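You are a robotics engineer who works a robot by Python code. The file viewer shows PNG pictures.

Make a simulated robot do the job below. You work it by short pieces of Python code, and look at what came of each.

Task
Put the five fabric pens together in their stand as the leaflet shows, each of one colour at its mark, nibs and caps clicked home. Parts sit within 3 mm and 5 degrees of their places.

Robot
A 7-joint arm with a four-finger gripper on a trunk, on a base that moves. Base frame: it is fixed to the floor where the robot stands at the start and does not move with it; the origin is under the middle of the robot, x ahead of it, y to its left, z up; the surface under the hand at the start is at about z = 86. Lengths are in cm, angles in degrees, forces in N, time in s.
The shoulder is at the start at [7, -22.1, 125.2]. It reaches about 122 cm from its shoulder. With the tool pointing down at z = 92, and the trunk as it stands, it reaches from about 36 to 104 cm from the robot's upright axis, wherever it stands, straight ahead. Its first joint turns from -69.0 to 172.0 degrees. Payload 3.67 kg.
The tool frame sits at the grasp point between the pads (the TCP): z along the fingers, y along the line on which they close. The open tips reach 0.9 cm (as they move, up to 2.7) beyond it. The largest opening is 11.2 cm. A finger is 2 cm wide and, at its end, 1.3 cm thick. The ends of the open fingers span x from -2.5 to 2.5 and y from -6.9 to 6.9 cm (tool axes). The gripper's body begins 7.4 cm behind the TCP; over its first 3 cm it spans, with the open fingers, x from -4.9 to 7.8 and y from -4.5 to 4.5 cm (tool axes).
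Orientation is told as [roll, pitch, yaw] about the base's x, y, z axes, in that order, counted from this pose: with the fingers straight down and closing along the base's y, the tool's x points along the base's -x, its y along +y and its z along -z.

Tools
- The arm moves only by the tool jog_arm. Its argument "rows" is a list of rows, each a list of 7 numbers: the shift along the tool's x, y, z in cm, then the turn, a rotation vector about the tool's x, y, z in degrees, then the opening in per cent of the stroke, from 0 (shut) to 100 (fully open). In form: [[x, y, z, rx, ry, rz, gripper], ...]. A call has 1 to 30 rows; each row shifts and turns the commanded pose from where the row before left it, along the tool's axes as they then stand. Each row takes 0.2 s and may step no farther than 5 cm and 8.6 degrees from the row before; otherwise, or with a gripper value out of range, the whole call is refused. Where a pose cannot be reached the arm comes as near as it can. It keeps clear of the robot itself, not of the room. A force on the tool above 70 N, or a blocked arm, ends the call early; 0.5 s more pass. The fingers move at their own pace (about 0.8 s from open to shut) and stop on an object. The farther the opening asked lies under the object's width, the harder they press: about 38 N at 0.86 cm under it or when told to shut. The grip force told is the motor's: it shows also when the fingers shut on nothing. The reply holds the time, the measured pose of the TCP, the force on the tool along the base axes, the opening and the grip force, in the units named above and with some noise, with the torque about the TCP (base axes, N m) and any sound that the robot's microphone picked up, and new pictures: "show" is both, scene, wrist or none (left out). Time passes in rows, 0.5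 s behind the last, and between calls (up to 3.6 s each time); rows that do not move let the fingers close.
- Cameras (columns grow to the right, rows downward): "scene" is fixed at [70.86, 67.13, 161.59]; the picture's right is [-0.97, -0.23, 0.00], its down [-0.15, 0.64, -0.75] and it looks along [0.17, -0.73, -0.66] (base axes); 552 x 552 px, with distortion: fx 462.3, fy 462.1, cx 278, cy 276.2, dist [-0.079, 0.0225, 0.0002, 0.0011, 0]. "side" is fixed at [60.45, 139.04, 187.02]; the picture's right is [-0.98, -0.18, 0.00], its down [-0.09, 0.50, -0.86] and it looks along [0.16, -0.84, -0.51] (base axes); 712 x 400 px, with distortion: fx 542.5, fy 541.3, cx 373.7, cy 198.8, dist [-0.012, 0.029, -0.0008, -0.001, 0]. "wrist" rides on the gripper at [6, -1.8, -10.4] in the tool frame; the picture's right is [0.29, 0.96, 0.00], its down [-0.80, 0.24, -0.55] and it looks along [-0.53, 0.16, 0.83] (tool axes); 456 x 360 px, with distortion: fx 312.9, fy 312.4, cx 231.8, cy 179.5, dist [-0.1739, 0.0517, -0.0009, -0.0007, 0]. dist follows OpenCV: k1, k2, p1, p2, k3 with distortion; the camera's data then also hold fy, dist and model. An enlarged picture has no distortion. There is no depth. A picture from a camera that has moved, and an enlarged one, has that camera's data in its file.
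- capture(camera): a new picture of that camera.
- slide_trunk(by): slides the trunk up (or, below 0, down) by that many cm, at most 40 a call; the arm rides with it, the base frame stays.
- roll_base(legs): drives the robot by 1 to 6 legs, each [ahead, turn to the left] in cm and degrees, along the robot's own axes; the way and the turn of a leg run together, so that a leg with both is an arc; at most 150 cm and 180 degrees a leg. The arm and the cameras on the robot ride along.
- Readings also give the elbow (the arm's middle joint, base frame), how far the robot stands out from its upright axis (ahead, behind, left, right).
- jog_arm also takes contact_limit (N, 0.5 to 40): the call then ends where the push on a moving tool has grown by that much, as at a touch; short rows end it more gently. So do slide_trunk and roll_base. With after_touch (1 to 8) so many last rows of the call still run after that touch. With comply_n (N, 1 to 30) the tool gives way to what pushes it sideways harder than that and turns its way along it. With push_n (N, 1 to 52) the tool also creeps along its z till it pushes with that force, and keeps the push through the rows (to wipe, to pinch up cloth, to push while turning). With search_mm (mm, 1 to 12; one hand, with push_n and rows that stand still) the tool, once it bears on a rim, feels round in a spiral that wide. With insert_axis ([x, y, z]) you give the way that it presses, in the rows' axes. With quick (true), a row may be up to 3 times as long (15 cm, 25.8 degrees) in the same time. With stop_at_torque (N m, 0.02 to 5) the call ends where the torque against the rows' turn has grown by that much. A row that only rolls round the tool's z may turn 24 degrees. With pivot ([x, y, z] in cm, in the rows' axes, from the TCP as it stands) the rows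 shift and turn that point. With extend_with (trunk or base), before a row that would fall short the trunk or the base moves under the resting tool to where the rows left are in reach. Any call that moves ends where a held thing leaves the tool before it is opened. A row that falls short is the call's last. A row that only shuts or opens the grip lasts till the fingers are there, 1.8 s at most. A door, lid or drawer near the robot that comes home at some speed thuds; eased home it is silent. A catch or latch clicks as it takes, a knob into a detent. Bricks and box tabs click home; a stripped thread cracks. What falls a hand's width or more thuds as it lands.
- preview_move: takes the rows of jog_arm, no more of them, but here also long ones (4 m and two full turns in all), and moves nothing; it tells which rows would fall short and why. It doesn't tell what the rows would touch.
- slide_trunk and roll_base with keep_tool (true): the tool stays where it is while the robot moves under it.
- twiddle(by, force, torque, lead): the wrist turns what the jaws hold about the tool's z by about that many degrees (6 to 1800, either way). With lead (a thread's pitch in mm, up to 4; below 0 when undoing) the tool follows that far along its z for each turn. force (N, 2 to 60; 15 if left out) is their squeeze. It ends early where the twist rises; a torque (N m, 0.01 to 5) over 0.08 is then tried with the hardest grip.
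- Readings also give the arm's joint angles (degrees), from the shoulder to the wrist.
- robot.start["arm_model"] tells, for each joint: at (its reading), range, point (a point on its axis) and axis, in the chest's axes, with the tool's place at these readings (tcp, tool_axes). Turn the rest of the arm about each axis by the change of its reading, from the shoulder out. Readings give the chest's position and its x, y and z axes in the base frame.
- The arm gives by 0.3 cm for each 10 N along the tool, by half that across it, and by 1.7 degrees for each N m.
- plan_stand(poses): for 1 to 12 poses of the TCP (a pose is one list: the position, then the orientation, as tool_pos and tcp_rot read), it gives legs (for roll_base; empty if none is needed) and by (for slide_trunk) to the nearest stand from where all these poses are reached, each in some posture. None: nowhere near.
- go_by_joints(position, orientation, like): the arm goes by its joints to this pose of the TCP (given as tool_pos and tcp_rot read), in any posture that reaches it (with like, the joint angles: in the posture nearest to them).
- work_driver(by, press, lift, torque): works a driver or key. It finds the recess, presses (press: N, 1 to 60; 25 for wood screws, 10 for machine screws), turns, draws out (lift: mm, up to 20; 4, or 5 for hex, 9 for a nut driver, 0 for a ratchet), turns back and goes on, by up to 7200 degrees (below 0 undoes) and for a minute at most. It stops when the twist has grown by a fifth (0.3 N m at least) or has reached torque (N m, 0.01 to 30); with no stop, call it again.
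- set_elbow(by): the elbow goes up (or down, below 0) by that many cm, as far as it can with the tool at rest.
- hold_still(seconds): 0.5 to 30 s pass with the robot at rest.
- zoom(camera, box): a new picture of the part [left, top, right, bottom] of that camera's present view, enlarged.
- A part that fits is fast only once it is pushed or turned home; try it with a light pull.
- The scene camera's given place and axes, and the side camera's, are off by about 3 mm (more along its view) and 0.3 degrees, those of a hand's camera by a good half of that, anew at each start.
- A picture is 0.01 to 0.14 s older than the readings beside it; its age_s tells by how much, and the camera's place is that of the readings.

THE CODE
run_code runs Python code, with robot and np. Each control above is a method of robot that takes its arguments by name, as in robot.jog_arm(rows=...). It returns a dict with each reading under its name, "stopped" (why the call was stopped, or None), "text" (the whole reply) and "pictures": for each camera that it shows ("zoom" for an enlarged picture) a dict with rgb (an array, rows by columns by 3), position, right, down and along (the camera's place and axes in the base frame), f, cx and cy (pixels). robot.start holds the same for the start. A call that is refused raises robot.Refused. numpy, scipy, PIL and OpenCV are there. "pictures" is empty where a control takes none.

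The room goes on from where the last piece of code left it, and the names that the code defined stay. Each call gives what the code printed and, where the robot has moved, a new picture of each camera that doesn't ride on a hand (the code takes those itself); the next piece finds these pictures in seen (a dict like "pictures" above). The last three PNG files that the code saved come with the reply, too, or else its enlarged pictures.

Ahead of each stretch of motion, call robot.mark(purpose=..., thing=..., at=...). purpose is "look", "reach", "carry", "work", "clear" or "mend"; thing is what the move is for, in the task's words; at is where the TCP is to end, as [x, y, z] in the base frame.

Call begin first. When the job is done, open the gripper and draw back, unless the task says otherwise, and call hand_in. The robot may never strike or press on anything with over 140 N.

Request:
begin()

```text
The code runs in /workdir/runs/start0.
clock: 0.0
tool_pos: [70.96, -18.84, 121.89]
tcp_rot: [0.0, 0.0, 0.1]
contact_force: [-0.3, 0.3, -0.1]
moment: [0.01, -0.02, 0.0]
grip_width: 11.2
grasp_force: 0.0
joint angles: [156.0, 1.6, 5.1, 105.0, -4.5, -51.3, 6.8]
elbow: [31.41, -23.17, 171.48]
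trunk travel left (down, up): [-70.0, 14.0]
robot x, y, heading: [0.08, 0.18, -0.1]
stands out: [76.8, 28.0, 30.0, 30.0]
chest position: [-0.08, 0.04, 125.22]
chest axes: [[1.0, 0.0, -0.0002], [0.0, 1.0, 0.0003], [0.0002, -0.0003, 1.0]]
at 0 s; pictures: scene, side
```

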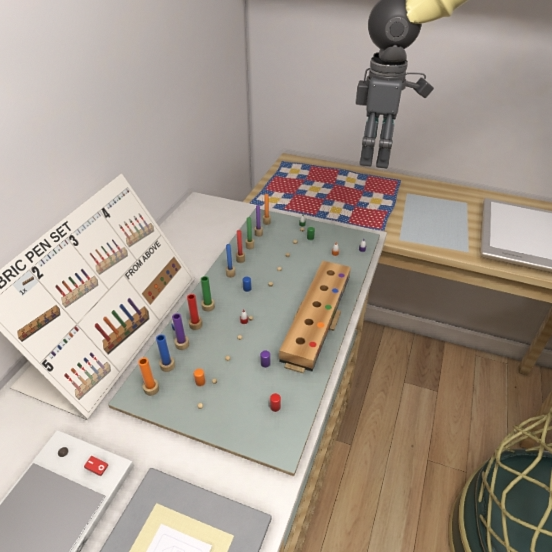

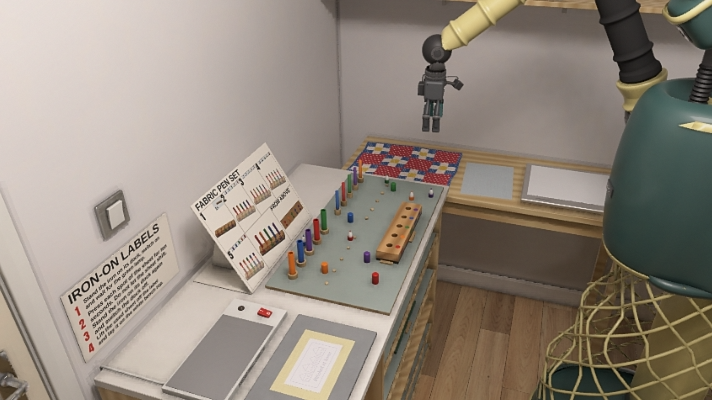

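```python
import numpy as np, cv2
from PIL import Image
print(robot.start.keys())
print({k:v for k,v in robot.start.items() if k not in ('pictures','text')})
for k,p in robot.start['pictures'].items(): print(k,{a:b for a,b in p.items() if a!='rgb'})
def sv(p,n): Image.fromarray(p['rgb']).save(n)
z=robot.zoom(camera='scene',box=[0,165,200,425]); print(z['text']); p=z['pictures']['zoom']; print(p['rgb'].shape,{a:b for a,b in p.items() if a!='rgb'}); sv(p,'a.png')
z=robot.zoom(camera='side',box=[180,135,320,300]); sv(z['pictures']['zoom'],'b.png')
z=robot.capture(camera='wrist'); sv(z['pictures']['wrist'],'c.png')
```

```text
dict_keys(['stopped', 'text', 'clock', 'tool_pos', 'tcp_rot', 'contact_force', 'moment', 'grip_width', 'grasp_force', 'joint angles', 'elbow', 'trunk travel left (down, up)', 'robot x, y, heading', 'stands out', 'chest position', 'chest axes', 'pictures', 'arm_model'])
{'stopped': None, 'clock': 0.0, 'tool_pos': [70.96, -18.84, 121.89], 'tcp_rot': [0.0, 0.0, 0.1], 'contact_force': [-0.3, 0.3, -0.1], 'moment': [0.01, -0.02, 0.0], 'grip_width': 11.2, 'grasp_force': 0.0, 'joint angles': [156.0, 1.6, 5.1, 105.0, -4.5, -51.3, 6.8], 'elbow': [31.41, -23.17, 171.48], 'trunk travel left (down, up)': [-70.0, 14.0], 'robot x, y, heading': [0.08, 0.18, -0.1], 'stands out': [76.8, 28.0, 30.0, 30.0], 'chest position': [-0.08, 0.04, 125.22], 'chest axes': [[1.0, 0.0, -0.0002], [0.0, 1.0, 0.0003], [0.0002, -0.0003, 1.0]], 'arm_model': {'at': [156.03, 1.56, 5.11, 105.02, -4.47, -51.29, 6.84], 'range': [[-66.0, 170.0], [-23.0, 147.0], [-147.0, 147.0], [2.0, 144.0], [-164.0, 164.0], [-115.0, 115.0], [-172.0, 172.0]], 'point': [[6.98, -13.58, 0.01], [6.98, -22.11, 0.02], [13.31, -22.53, 14.27], [31.42, -23.19, 46.05], [45.62, -21.77, 39.29], [70.91, -18.74, 18.88], [70.91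, -18.74, 13.38]], 'axis': [[0.0, -1.0, 0.0003], [0.9138, -0.0001, -0.4061], [0.4059, -0.0269, 0.9135], [-0.0704, 0.9957, 0.0606], [0.7749, 0.0928, -0.6252], [0.1191, -0.9929, 0.0002], [0.0002, -0.0002, -1.0]], 'slides': [False, False, False, False, False, False, False], 'tcp': [70.92, -18.75, -3.27], 'tool_axes': [[-1.0, -0.0001, -0.0002], [-0.0001, 1.0, -0.0002], [0.0002, -0.0002, -1.0]]}}
scene {'position': array([ 70.86,  67.13, 161.59]), 'right': array([-0.9736, -0.2282,  0.    ]), 'down': array([-0.1498,  0.6391, -0.7544]), 'along': array([ 0.1721, -0.7345, -0.6564]), 'f': 462.3, 'cx': 278.0, 'cy': 276.2, 'fy': 462.1, 'dist': array([-0.079 ,  0.0225,  0.0002,  0.0011,  0.    ]), 'model': 'radial', 'age_s': 0.052}
wrist {'position': array([ 65.09, -20.78, 132.31]), 'right': array([-2.886e-01,  9.575e-01,  6.000e-04]), 'down': array([0.7973, 0.2399, 0.554 ]), 'along': array([ 0.5302,  0.1603, -0.8325]), 'f': 312.9, 'cx': 231.8, 'cy': 179.5, 'fy': 312.4, 'dist': array([-0.1739,  0.0517, -0.0009, -0.0007,  0.    ]), 'model': 'radial', 'age_s': 0.027}
side {'position': array([ 60.45, 139.04, 187.02]), 'right': array([-0.9831, -0.1833,  0.    ]), 'down': array([-0.094 ,  0.5042, -0.8584]), 'along': array([ 0.1574, -0.8439, -0.5129]), 'f': 542.5, 'cx': 373.7, 'cy': 198.8, 'fy': 541.3, 'dist': array([-0.012 ,  0.029 , -0.0008, -0.001 ,  0.    ]), 'model': 'radial', 'age_s': 0.042}
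2.05 times; it has an f, cx and cy of its own
(552, 552, 3) {'position': array([ 70.86,  67.13, 161.59]), 'right': array([-0.9736, -0.2282,  0.    ]), 'down': array([-0.1498,  0.6391, -0.7544]), 'along': array([ 0.1721, -0.7345, -0.6564]), 'f': 948.0, 'cx': 601.6, 'cy': 235.7, 'age_s': 0.052}
at 0 s; pictures: a.png, b.png, c.png
```

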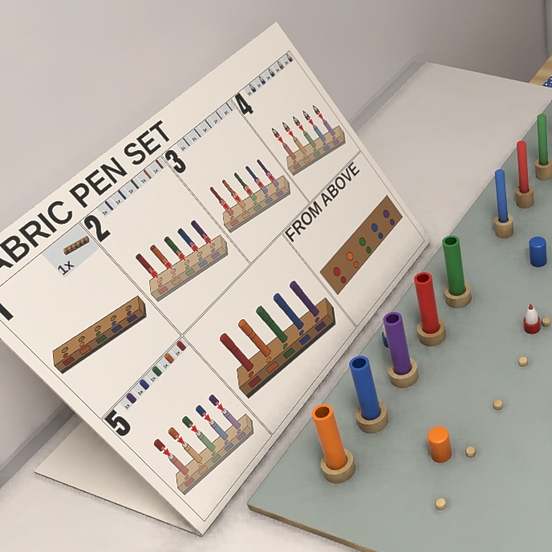

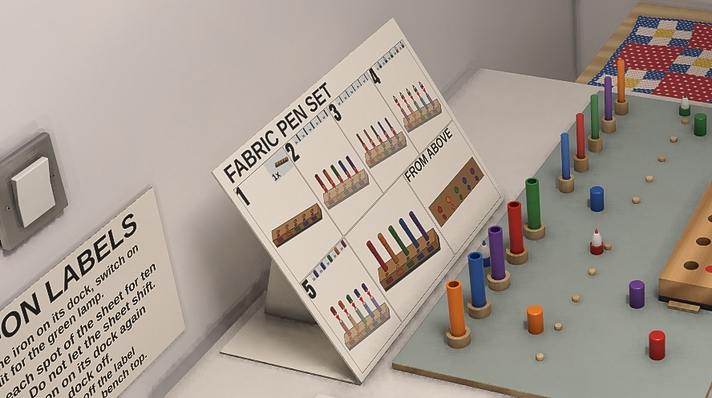

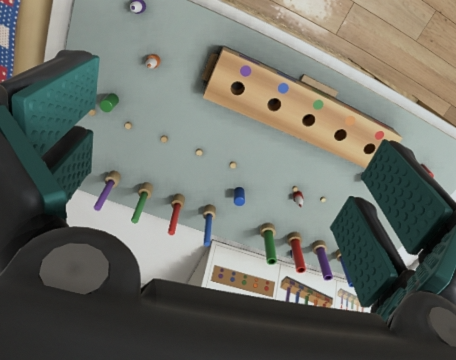

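```python
def zm(cam,box):
    return robot.zoom(camera=cam,box=box)['pictures']['zoom']
def big(p,s=2): 
    return cv2.resize(p['rgb'],None,fx=s,fy=s,interpolation=cv2.INTER_CUBIC)
Image.fromarray(big(zm('scene',[10,230,110,330]))).save('a.png')
Image.fromarray(big(zm('scene',[75,180,175,280]))).save('b.png')
Image.fromarray(big(zm('scene',[40,305,150,415]))).save('c.png')
```

```text
at 0 s; pictures: a.png, b.png, c.png
```

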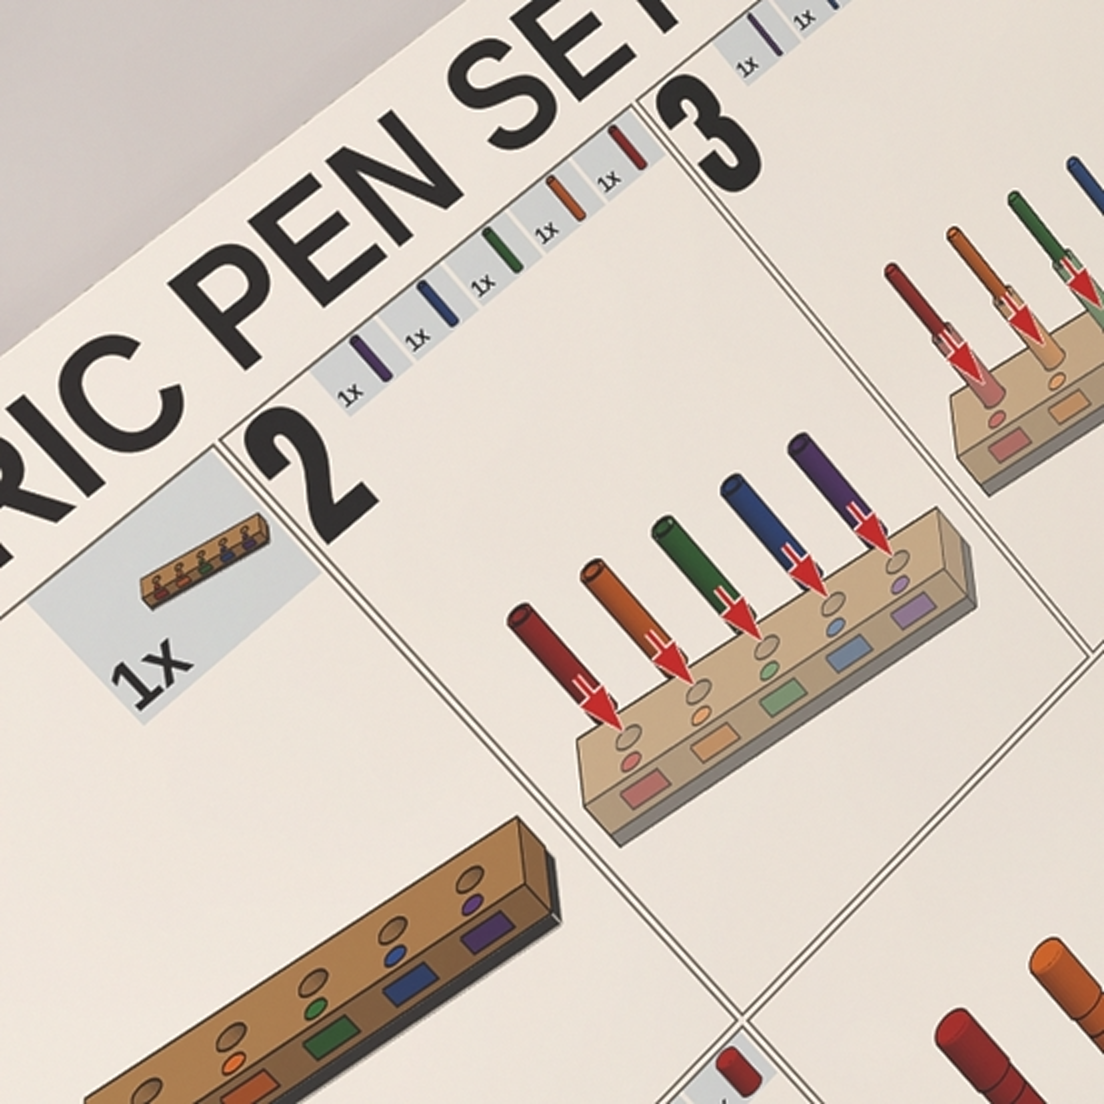

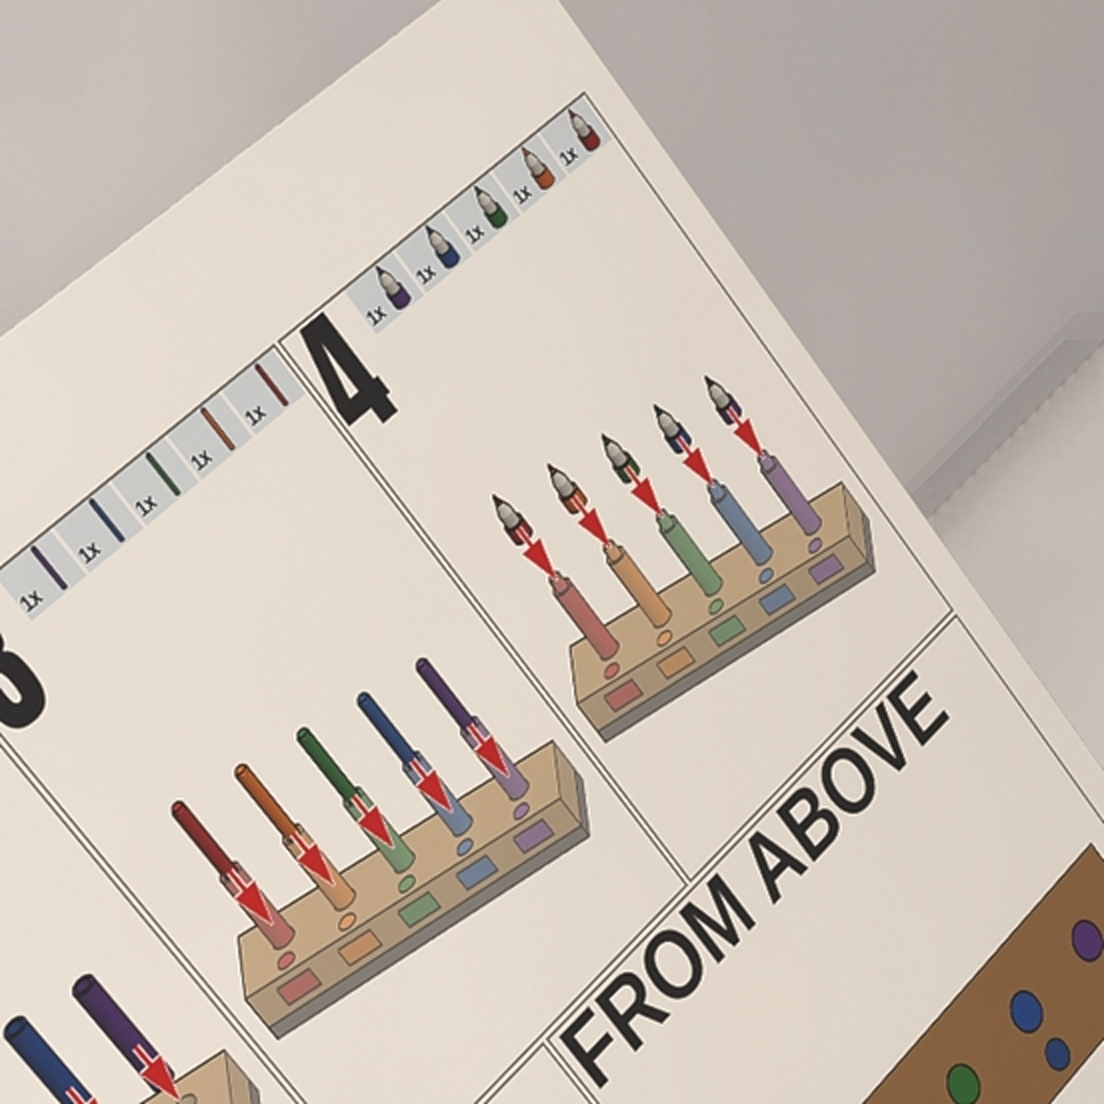

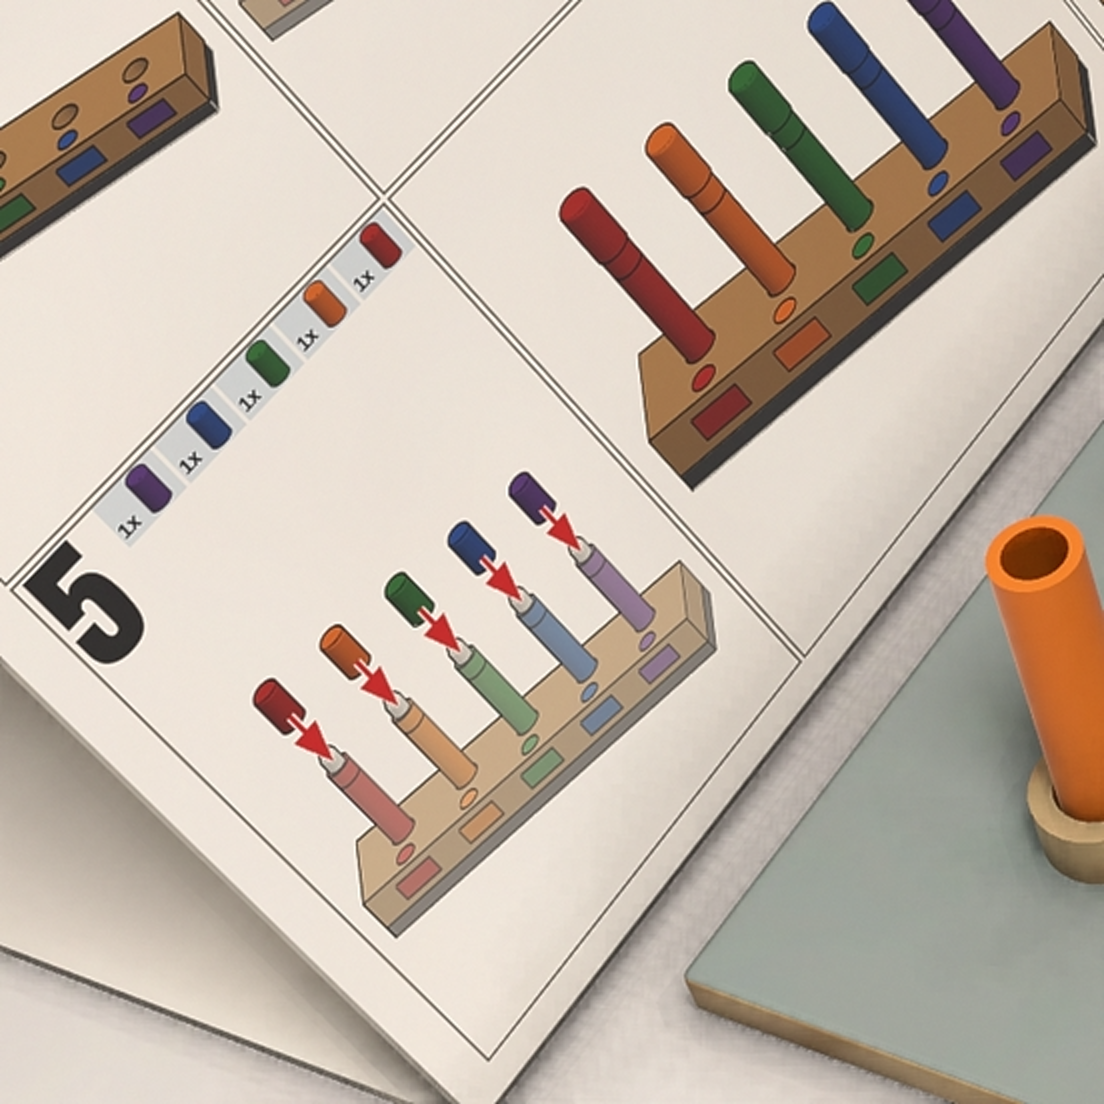

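```python
S1=zm('scene',[125,270,275,420]);S2=zm('scene',[210,180,380,350]);S3=zm('scene',[245,255,385,420])
Image.fromarray(big(S1)).save('a.png')
Image.fromarray(big(S2)).save('b.png')
Image.fromarray(big(S3)).save('c.png')
```

```text
at 0 s; pictures: a.png, b.png, c.png
```

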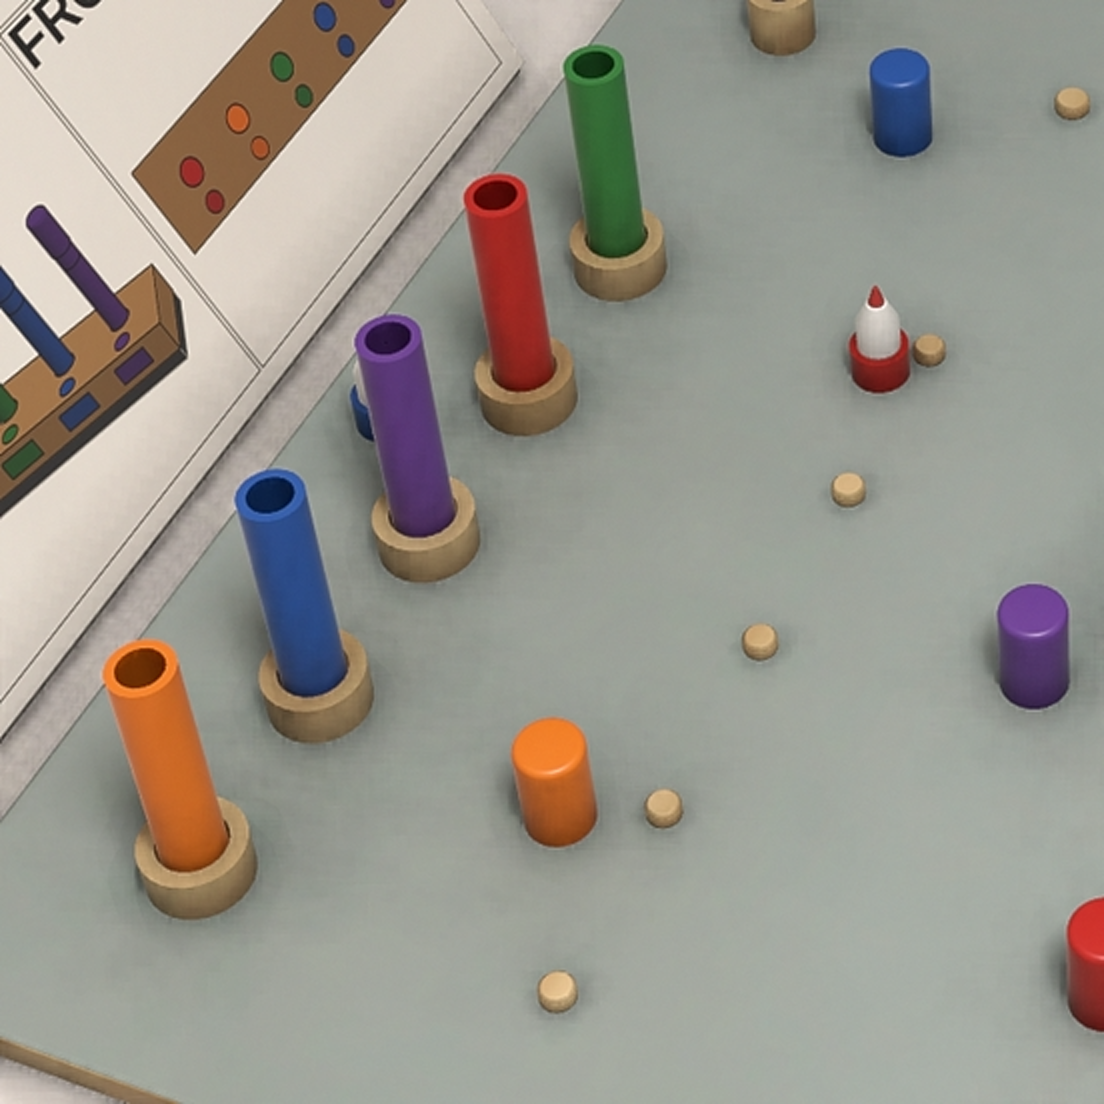

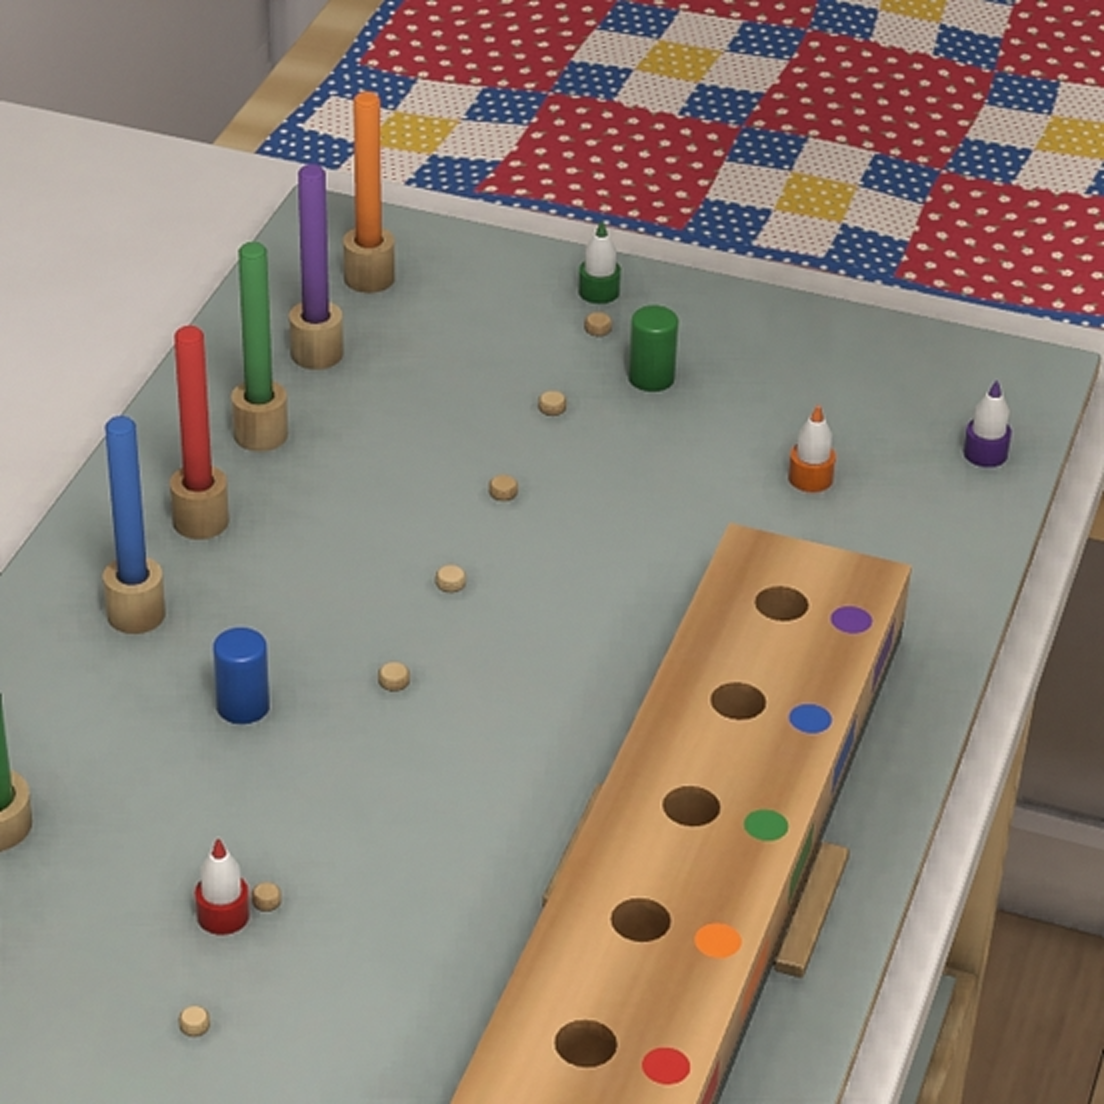

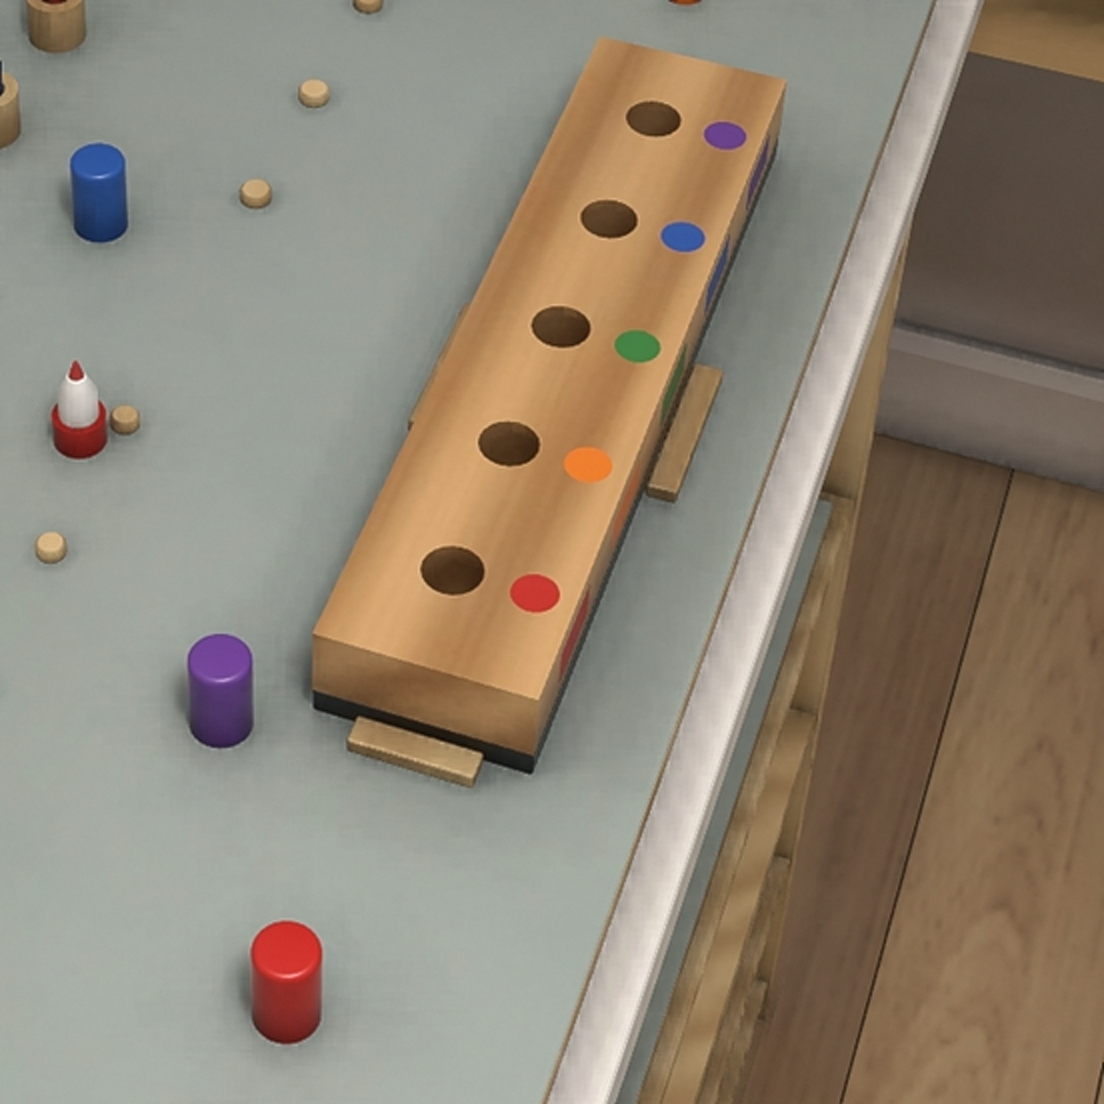

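```python
D1=zm('side',[280,210,400,300]);D2=zm('side',[320,155,440,245])
W1=zm('wrist',[180,30,420,200]);W2=zm('wrist',[70,0,290,260]);W3=zm('wrist',[200,140,380,300])
Image.fromarray(big(D1)).save('a.png')
Image.fromarray(big(D2)).save('b.png')
Image.fromarray(big(W1)).save('c.png')
for p in (S1,S2,S3,D1,D2,W1,W2,W3): print(p['rgb'].shape,p['f'],p['cx'],p['cy'],p['position'],p['along'])
```

```text
(552, 552, 3) 1671.5 562.7 22.8 [ 70.86  67.13 161.59] [ 0.1721 -0.7345 -0.6564]
(552, 552, 3) 1491.5 220.7 312.5 [ 70.86  67.13 161.59] [ 0.1721 -0.7345 -0.6564]
(552, 552, 3) 1530.4 152.3 70.5 [ 70.86  67.13 161.59] [ 0.1721 -0.7345 -0.6564]
(398, 712, 3) 2389.1 504.2 -49.6 [ 60.45 139.04 187.02] [ 0.1574 -0.8439 -0.5129]
(398, 712, 3) 2391.4 328.0 193.4 [ 60.45 139.04 187.02] [ 0.1574 -0.8439 -0.5129]
(360, 456, 3) 542.1 93.7 304.4 [ 65.09 -20.78 132.31] [ 0.5302  0.1603 -0.8325]
(360, 456, 3) 395.2 301.8 251.3 [ 65.09 -20.78 132.31] [ 0.5302  0.1603 -0.8325]
(360, 456, 3) 659.5 95.0 86.8 [ 65.09 -20.78 132.31] [ 0.5302  0.1603 -0.8325]
at 0 s; pictures: a.png, b.png, c.png
```

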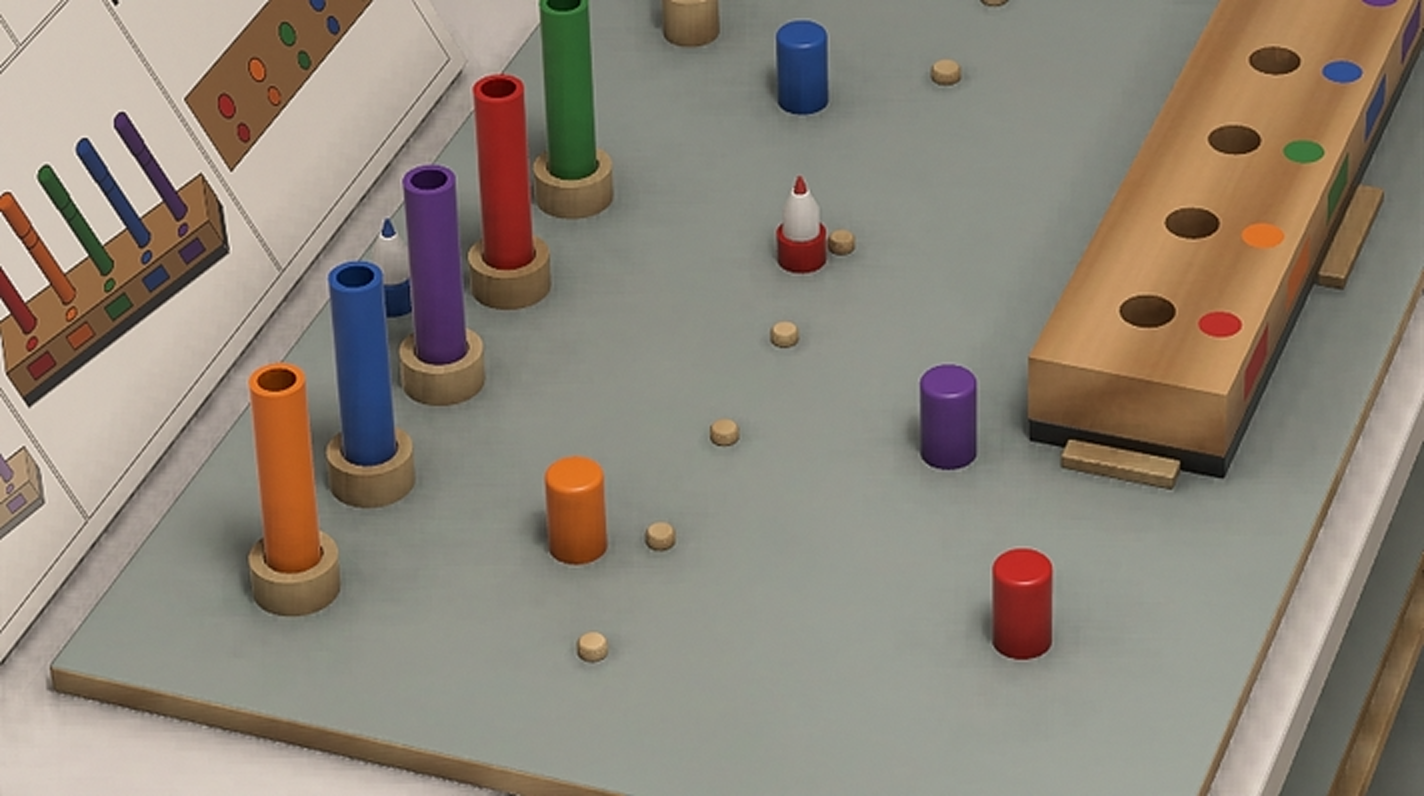

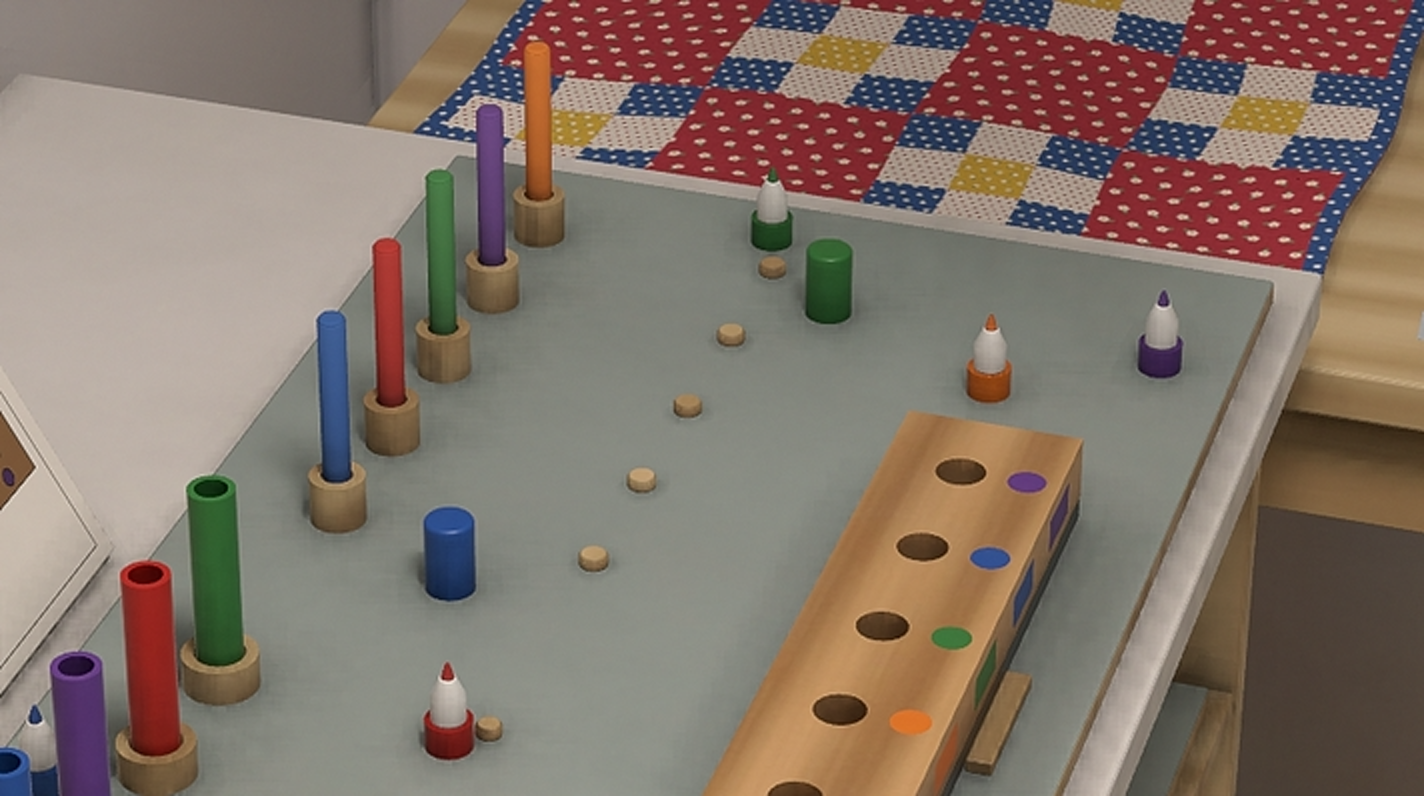

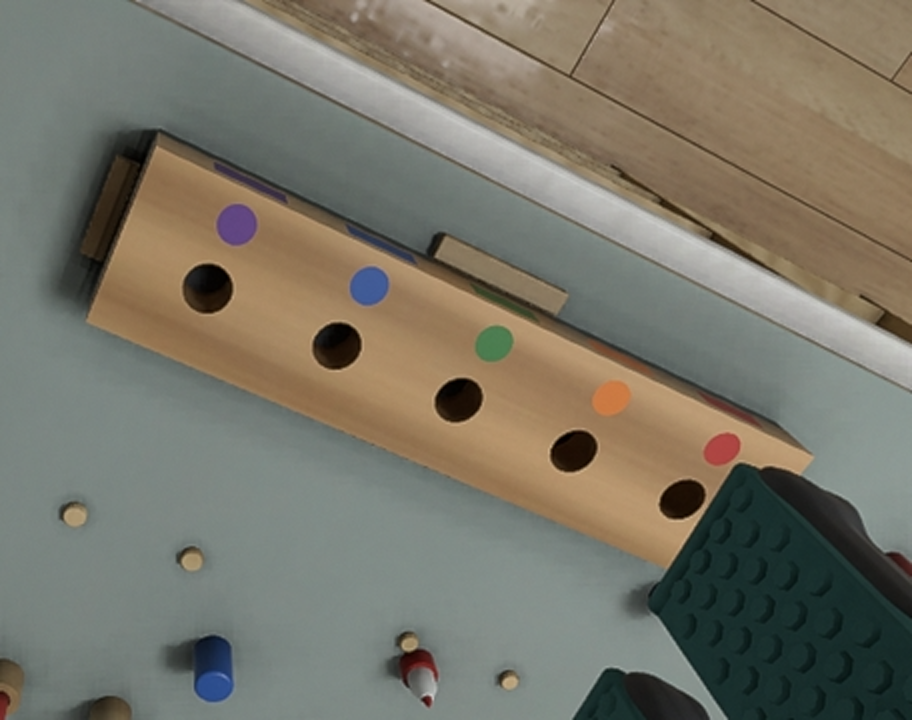

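```python
Image.fromarray(big(W2,3)).save('a.png')
Image.fromarray(big(W3,3)).save('b.png')
```

```text
at 0 s; pictures: a.png, b.png
```

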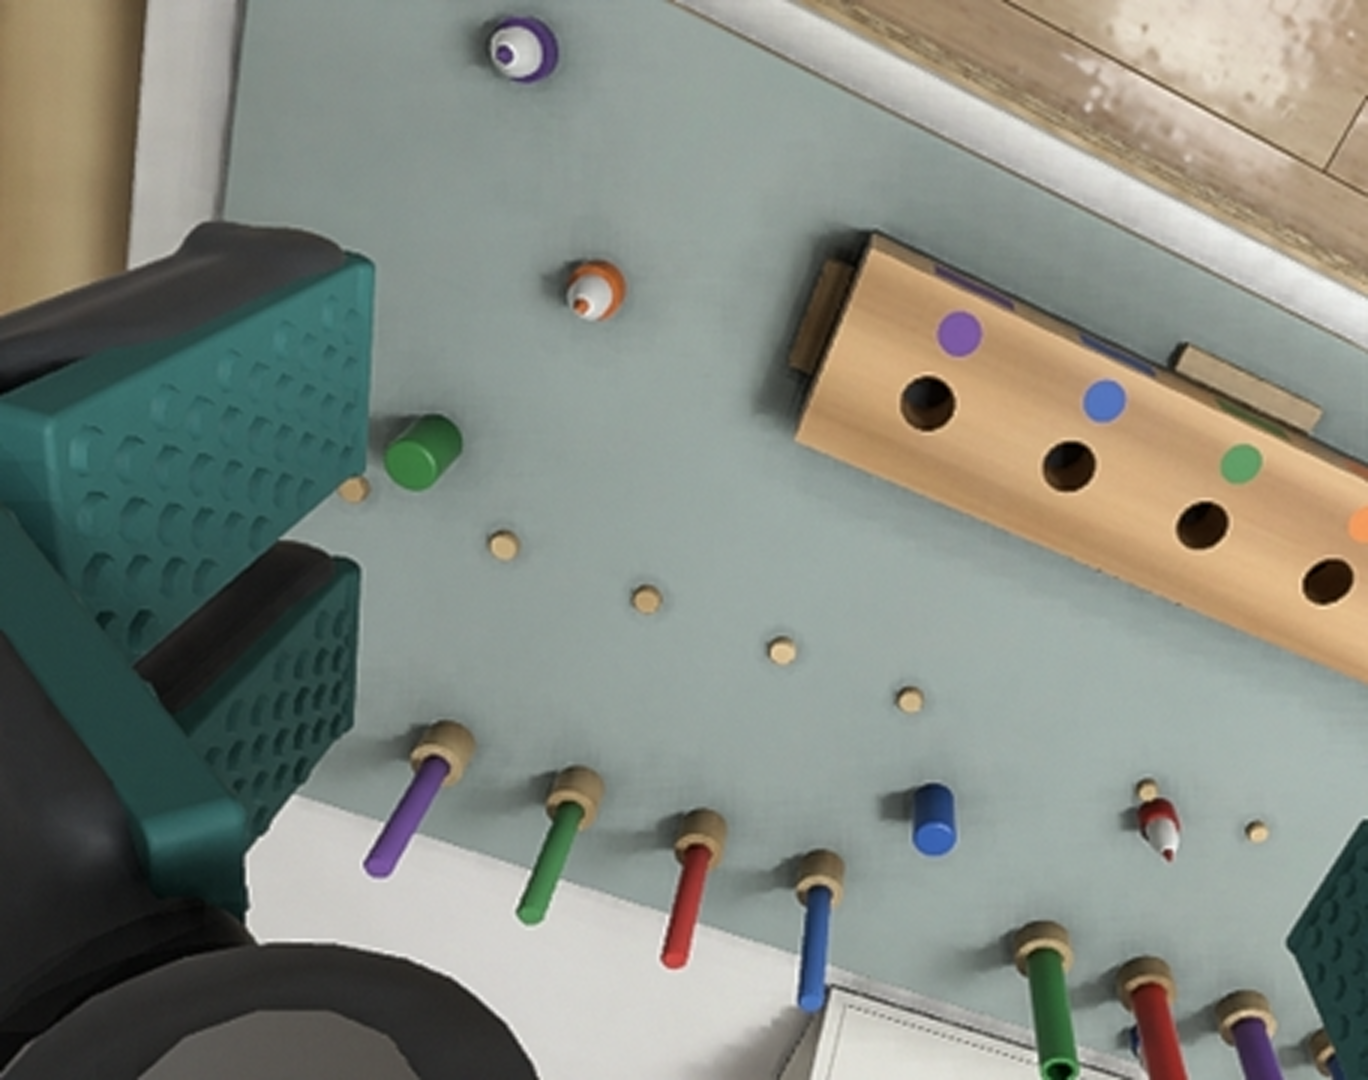

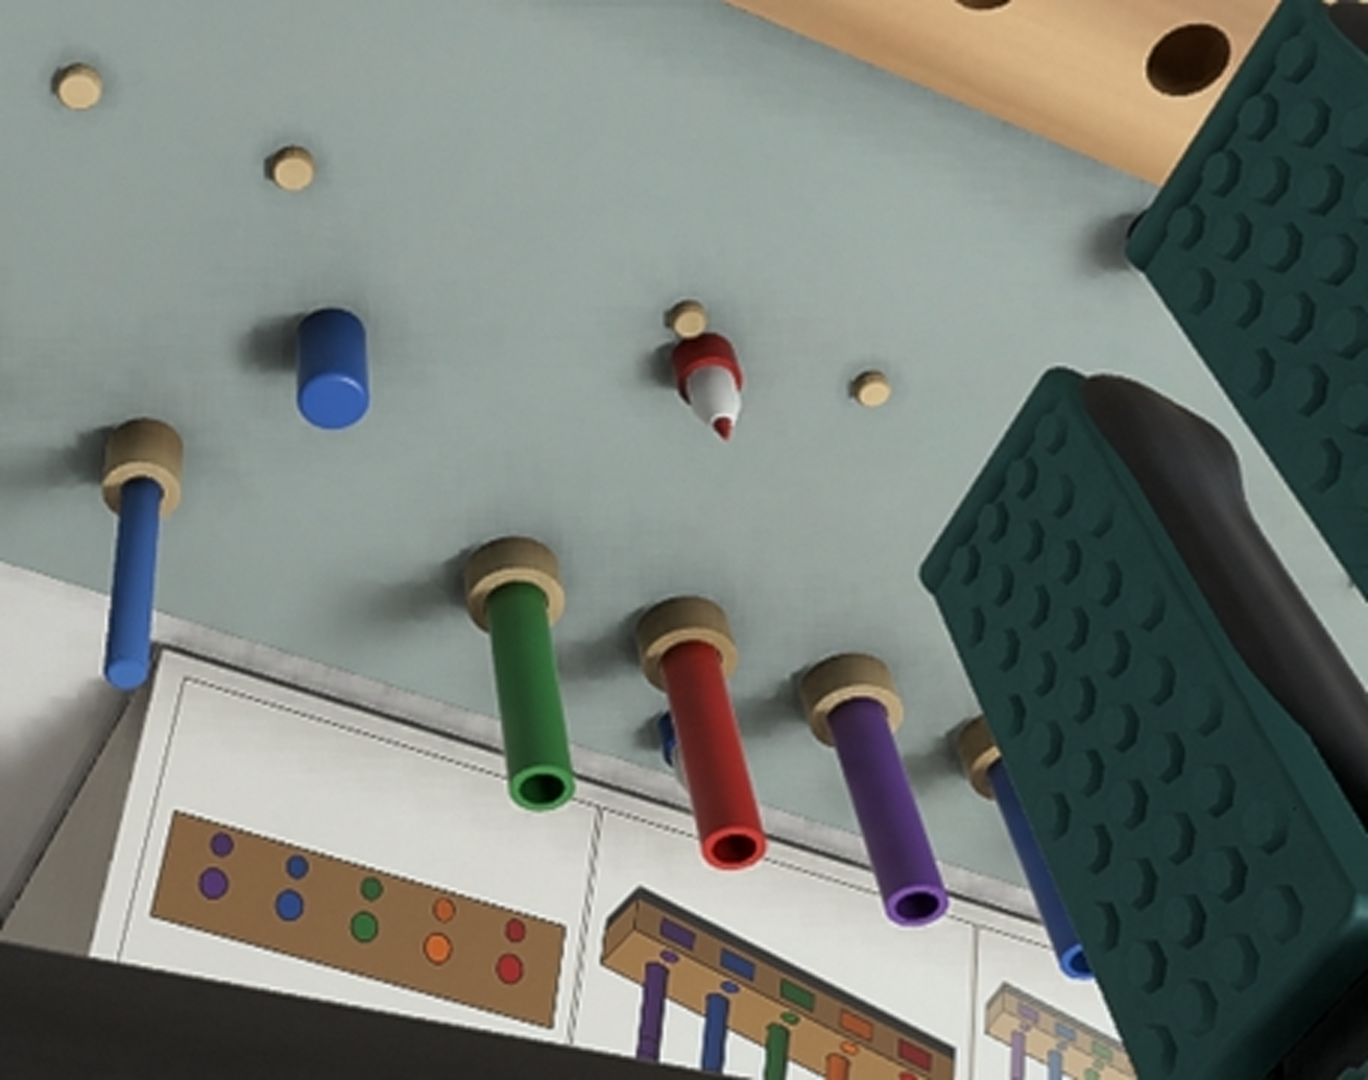

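```python
from scipy.spatial.transform import Rotation as Rot
from scipy.optimize import least_squares
obs={}
def add(p,cam,s,d):
    for k,(u,v) in d.items(): obs.setdefault(k,[]).append((p,cam,(u+.5)/s-.5,(v+.5)/s-.5))
add(S3,'scene',2,dict(hp=(653,118),hb=(608.5,218.5),hg=(561,326.5),ho=(508.5,443),hr=(452.5,570),mp=(725,135.5),mb=(682.5,237),mg=(637.5,346),mo=(588,465),mr=(534.5,593),cr=(286,949),cp=(220,657.5)))
add(S2,'scene',2,dict(fb=(121,426),fr=(189.5,334),fg=(253,250),fp=(312,173),fo=(366.5,100),cg=(654,321),cb=(240,645),ng=(602,223),no=(818,405),np=(996,380),nr=(219,839),p1=(598,321),p2=(552,400),p3=(503,484),p4=(451,575),p5=(394,673)))
add(S1,'scene',2,dict(bo=(141.5,667),bb=(270,494.5),bp=(389,338),br=(495.5,195),bg=(594,64),co=(549,746),p10=(557,987),p9=(663,803),p8=(759,637),p7=(848,485),p6=(929,346)))
add(D1,'side',2,dict(hr=(1147.5,311),mr=(1220,324),bo=(277.5,379),bb=(355.5,275.5),bp=(429,178.5),br=(498.5,87),co=(574.5,474),cp=(948,380),cr=(1023,566),nr=(799.5,176),nb=(388,218),p10=(592,642),p9=(660,531),p8=(724,428),p7=(784,330),p6=(841,238)))
add(D2,'side',2,dict(hp=(961,471),hb=(922,546.5),hg=(882,626),ho=(840,709.5),mp=(1027,482),mb=(990,558),mg=(951.5,637.5),mo=(910.5,722),bg=(211,487),fb=(331,318),fr=(386.5,245),fg=(439.5,176),fp=(490,110),fo=(537,48),cg=(829,250),cb=(449,519),ng=(773,167),no=(992,314),np=(1164,290),p1=(772,264),p2=(731,331),p3=(688,402),p4=(642,476),p5=(594,555)))
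add(W1,'wrist',2,dict(hp=(207.5,288),hb=(337,345.5),hg=(458.5,399.5),ho=(573.5,451),hr=(682,499),mp=(237,224.5),mb=(369,286),mg=(494,343),mo=(611.5,398),mr=(722,449)))
add(W2,'wrist',3,dict(fp=(378,865),fg=(530,912),fr=(674,958),cg=(410,466),np=(503,54),no=(578,308),p1=(352,490),p2=(503,547),p3=(646,601),p4=(782,652)))
add(W3,'wrist',3,dict(bg=(541,787),br=(733,847),bp=(917,905),fb=(125,673),cb=(333,402),nr=(726,440),p5=(293,172),p6=(688,321),p7=(872,391)))
def axes(p): return np.array([p['right'],p['down'],p['along']])
def proj(p,X,d=None):
    A=axes(p);c=np.array(p['position'],float)
    if d is not None:
        A=A@Rot.from_rotvec(np.radians(d[3:])).as_matrix().T;c=c+d[:3]
    q=(np.asarray(X,float)-c)@A.T
    x=q[...,0]/q[...,2];y=q[...,1]/q[...,2]
    if 'dist' in p:
        k1,k2,p1,p2,k3=p['dist'];r2=x*x+y*y;g=1+k1*r2+k2*r2*r2+k3*r2**3
        x,y=x*g+2*p1*x*y+p2*(r2+2*x*x),y*g+p1*(r2+2*y*y)+2*p2*x*y
    return np.stack([p['f']*x+p['cx'],p.get('fy',p['f'])*y+p['cy']],-1)
names=[k for k in obs if len(obs[k])>1]
cams=['scene','side','wrist']
def res(x):
    r=[]
    D=x[:18].reshape(3,6);P=x[18:].reshape(-1,3)
    for i,k in enumerate(names):
        for p,c,u,v in obs[k]: r+=list((proj(p,P[i],D[cams.index(c)])-[u,v])/0.5)
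    r+=list((D/np.array([[.3]*3+[.3]*3,[.3]*3+[.3]*3,[.17]*3+[.17]*3])).ravel())
    return np.array(r)
x0=np.r_[np.zeros(18),np.tile([80,0,90.],len(names))]
s=least_squares(res,x0,loss='soft_l1');print(np.std(s.fun));DC=s.x[:18].reshape(3,6);print(DC.round(2))
P0=dict(zip(names,s.x[18:].reshape(-1,3)))
for k in sorted(P0): print(k,P0[k].round(2),len(obs[k]))
Image.fromarray(big(zm('scene',[335,60,445,170]))).save('a.png')
Image.fromarray(big(zm('side',[400,60,480,140]))).save('b.png')
Image.fromarray(big(robot.capture(camera='wrist')['pictures']['wrist'],3)).save('c.png')
```

```text
0.3254274318196731
[[-0.29 -0.22 -0.22 -0.13  0.16  0.02]
 [ 0.02  0.11  0.09 -0.2   0.08 -0.08]
 [ 0.07  0.02  0.03  0.14 -0.05 -0.06]]
bb [105.08  15.76  95.93] 2
bg [102.79  -2.19  95.89] 3
bo [105.86  21.64  95.85] 2
bp [104.31   9.77  95.89] 3
br [103.57   3.78  95.87] 3
cb [ 95.89 -10.09  90.42] 3
cg [ 84.95 -33.63  90.34] 3
co [97.34 17.76 90.32] 2
cp [86.17 10.51 90.42] 2
cr [81.9  19.86 90.39] 2
fb [101.25 -14.07  96.4 ] 3
fg [ 99.71 -26.02  96.4 ] 3
fo [ 98.13 -37.69  96.53] 2
fp [ 98.92 -31.94  96.41] 3
fr [100.48 -20.05  96.41] 3
hb [ 77.91 -10.67  90.96] 3
hg [78.62 -5.11 90.95] 3
ho [79.34  0.47 90.95] 3
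hp [ 77.19 -16.25  90.98] 3
hr [80.05  6.03 90.95] 3
mb [ 75.33 -10.34  90.96] 3
mg [76.04 -4.77 90.97] 3
mo [76.76  0.82 90.97] 3
mp [ 74.6  -15.9   90.99] 3
mr [77.48  6.37 90.98] 3
ng [ 88.19 -38.96  91.18] 2
no [ 77.49 -28.42  91.02] 3
np [ 70.82 -31.6   91.09] 3
nr [93.64  0.19 91.03] 3
p1 [ 87.78 -36.52  87.84] 3
p10 [95.45 23.03 87.76] 2
p2 [ 88.55 -30.6   87.81] 3
p3 [ 89.31 -24.67  87.79] 3
p4 [ 90.06 -18.7   87.79] 3
p5 [ 90.84 -12.72  87.78] 3
p6 [92.39 -0.84 87.73] 3
p7 [93.16  5.13 87.74] 3
p8 [93.93 11.11 87.77] 2
p9 [94.69 17.06 87.79] 2
at 0 s; pictures: a.png, b.png, c.png
```

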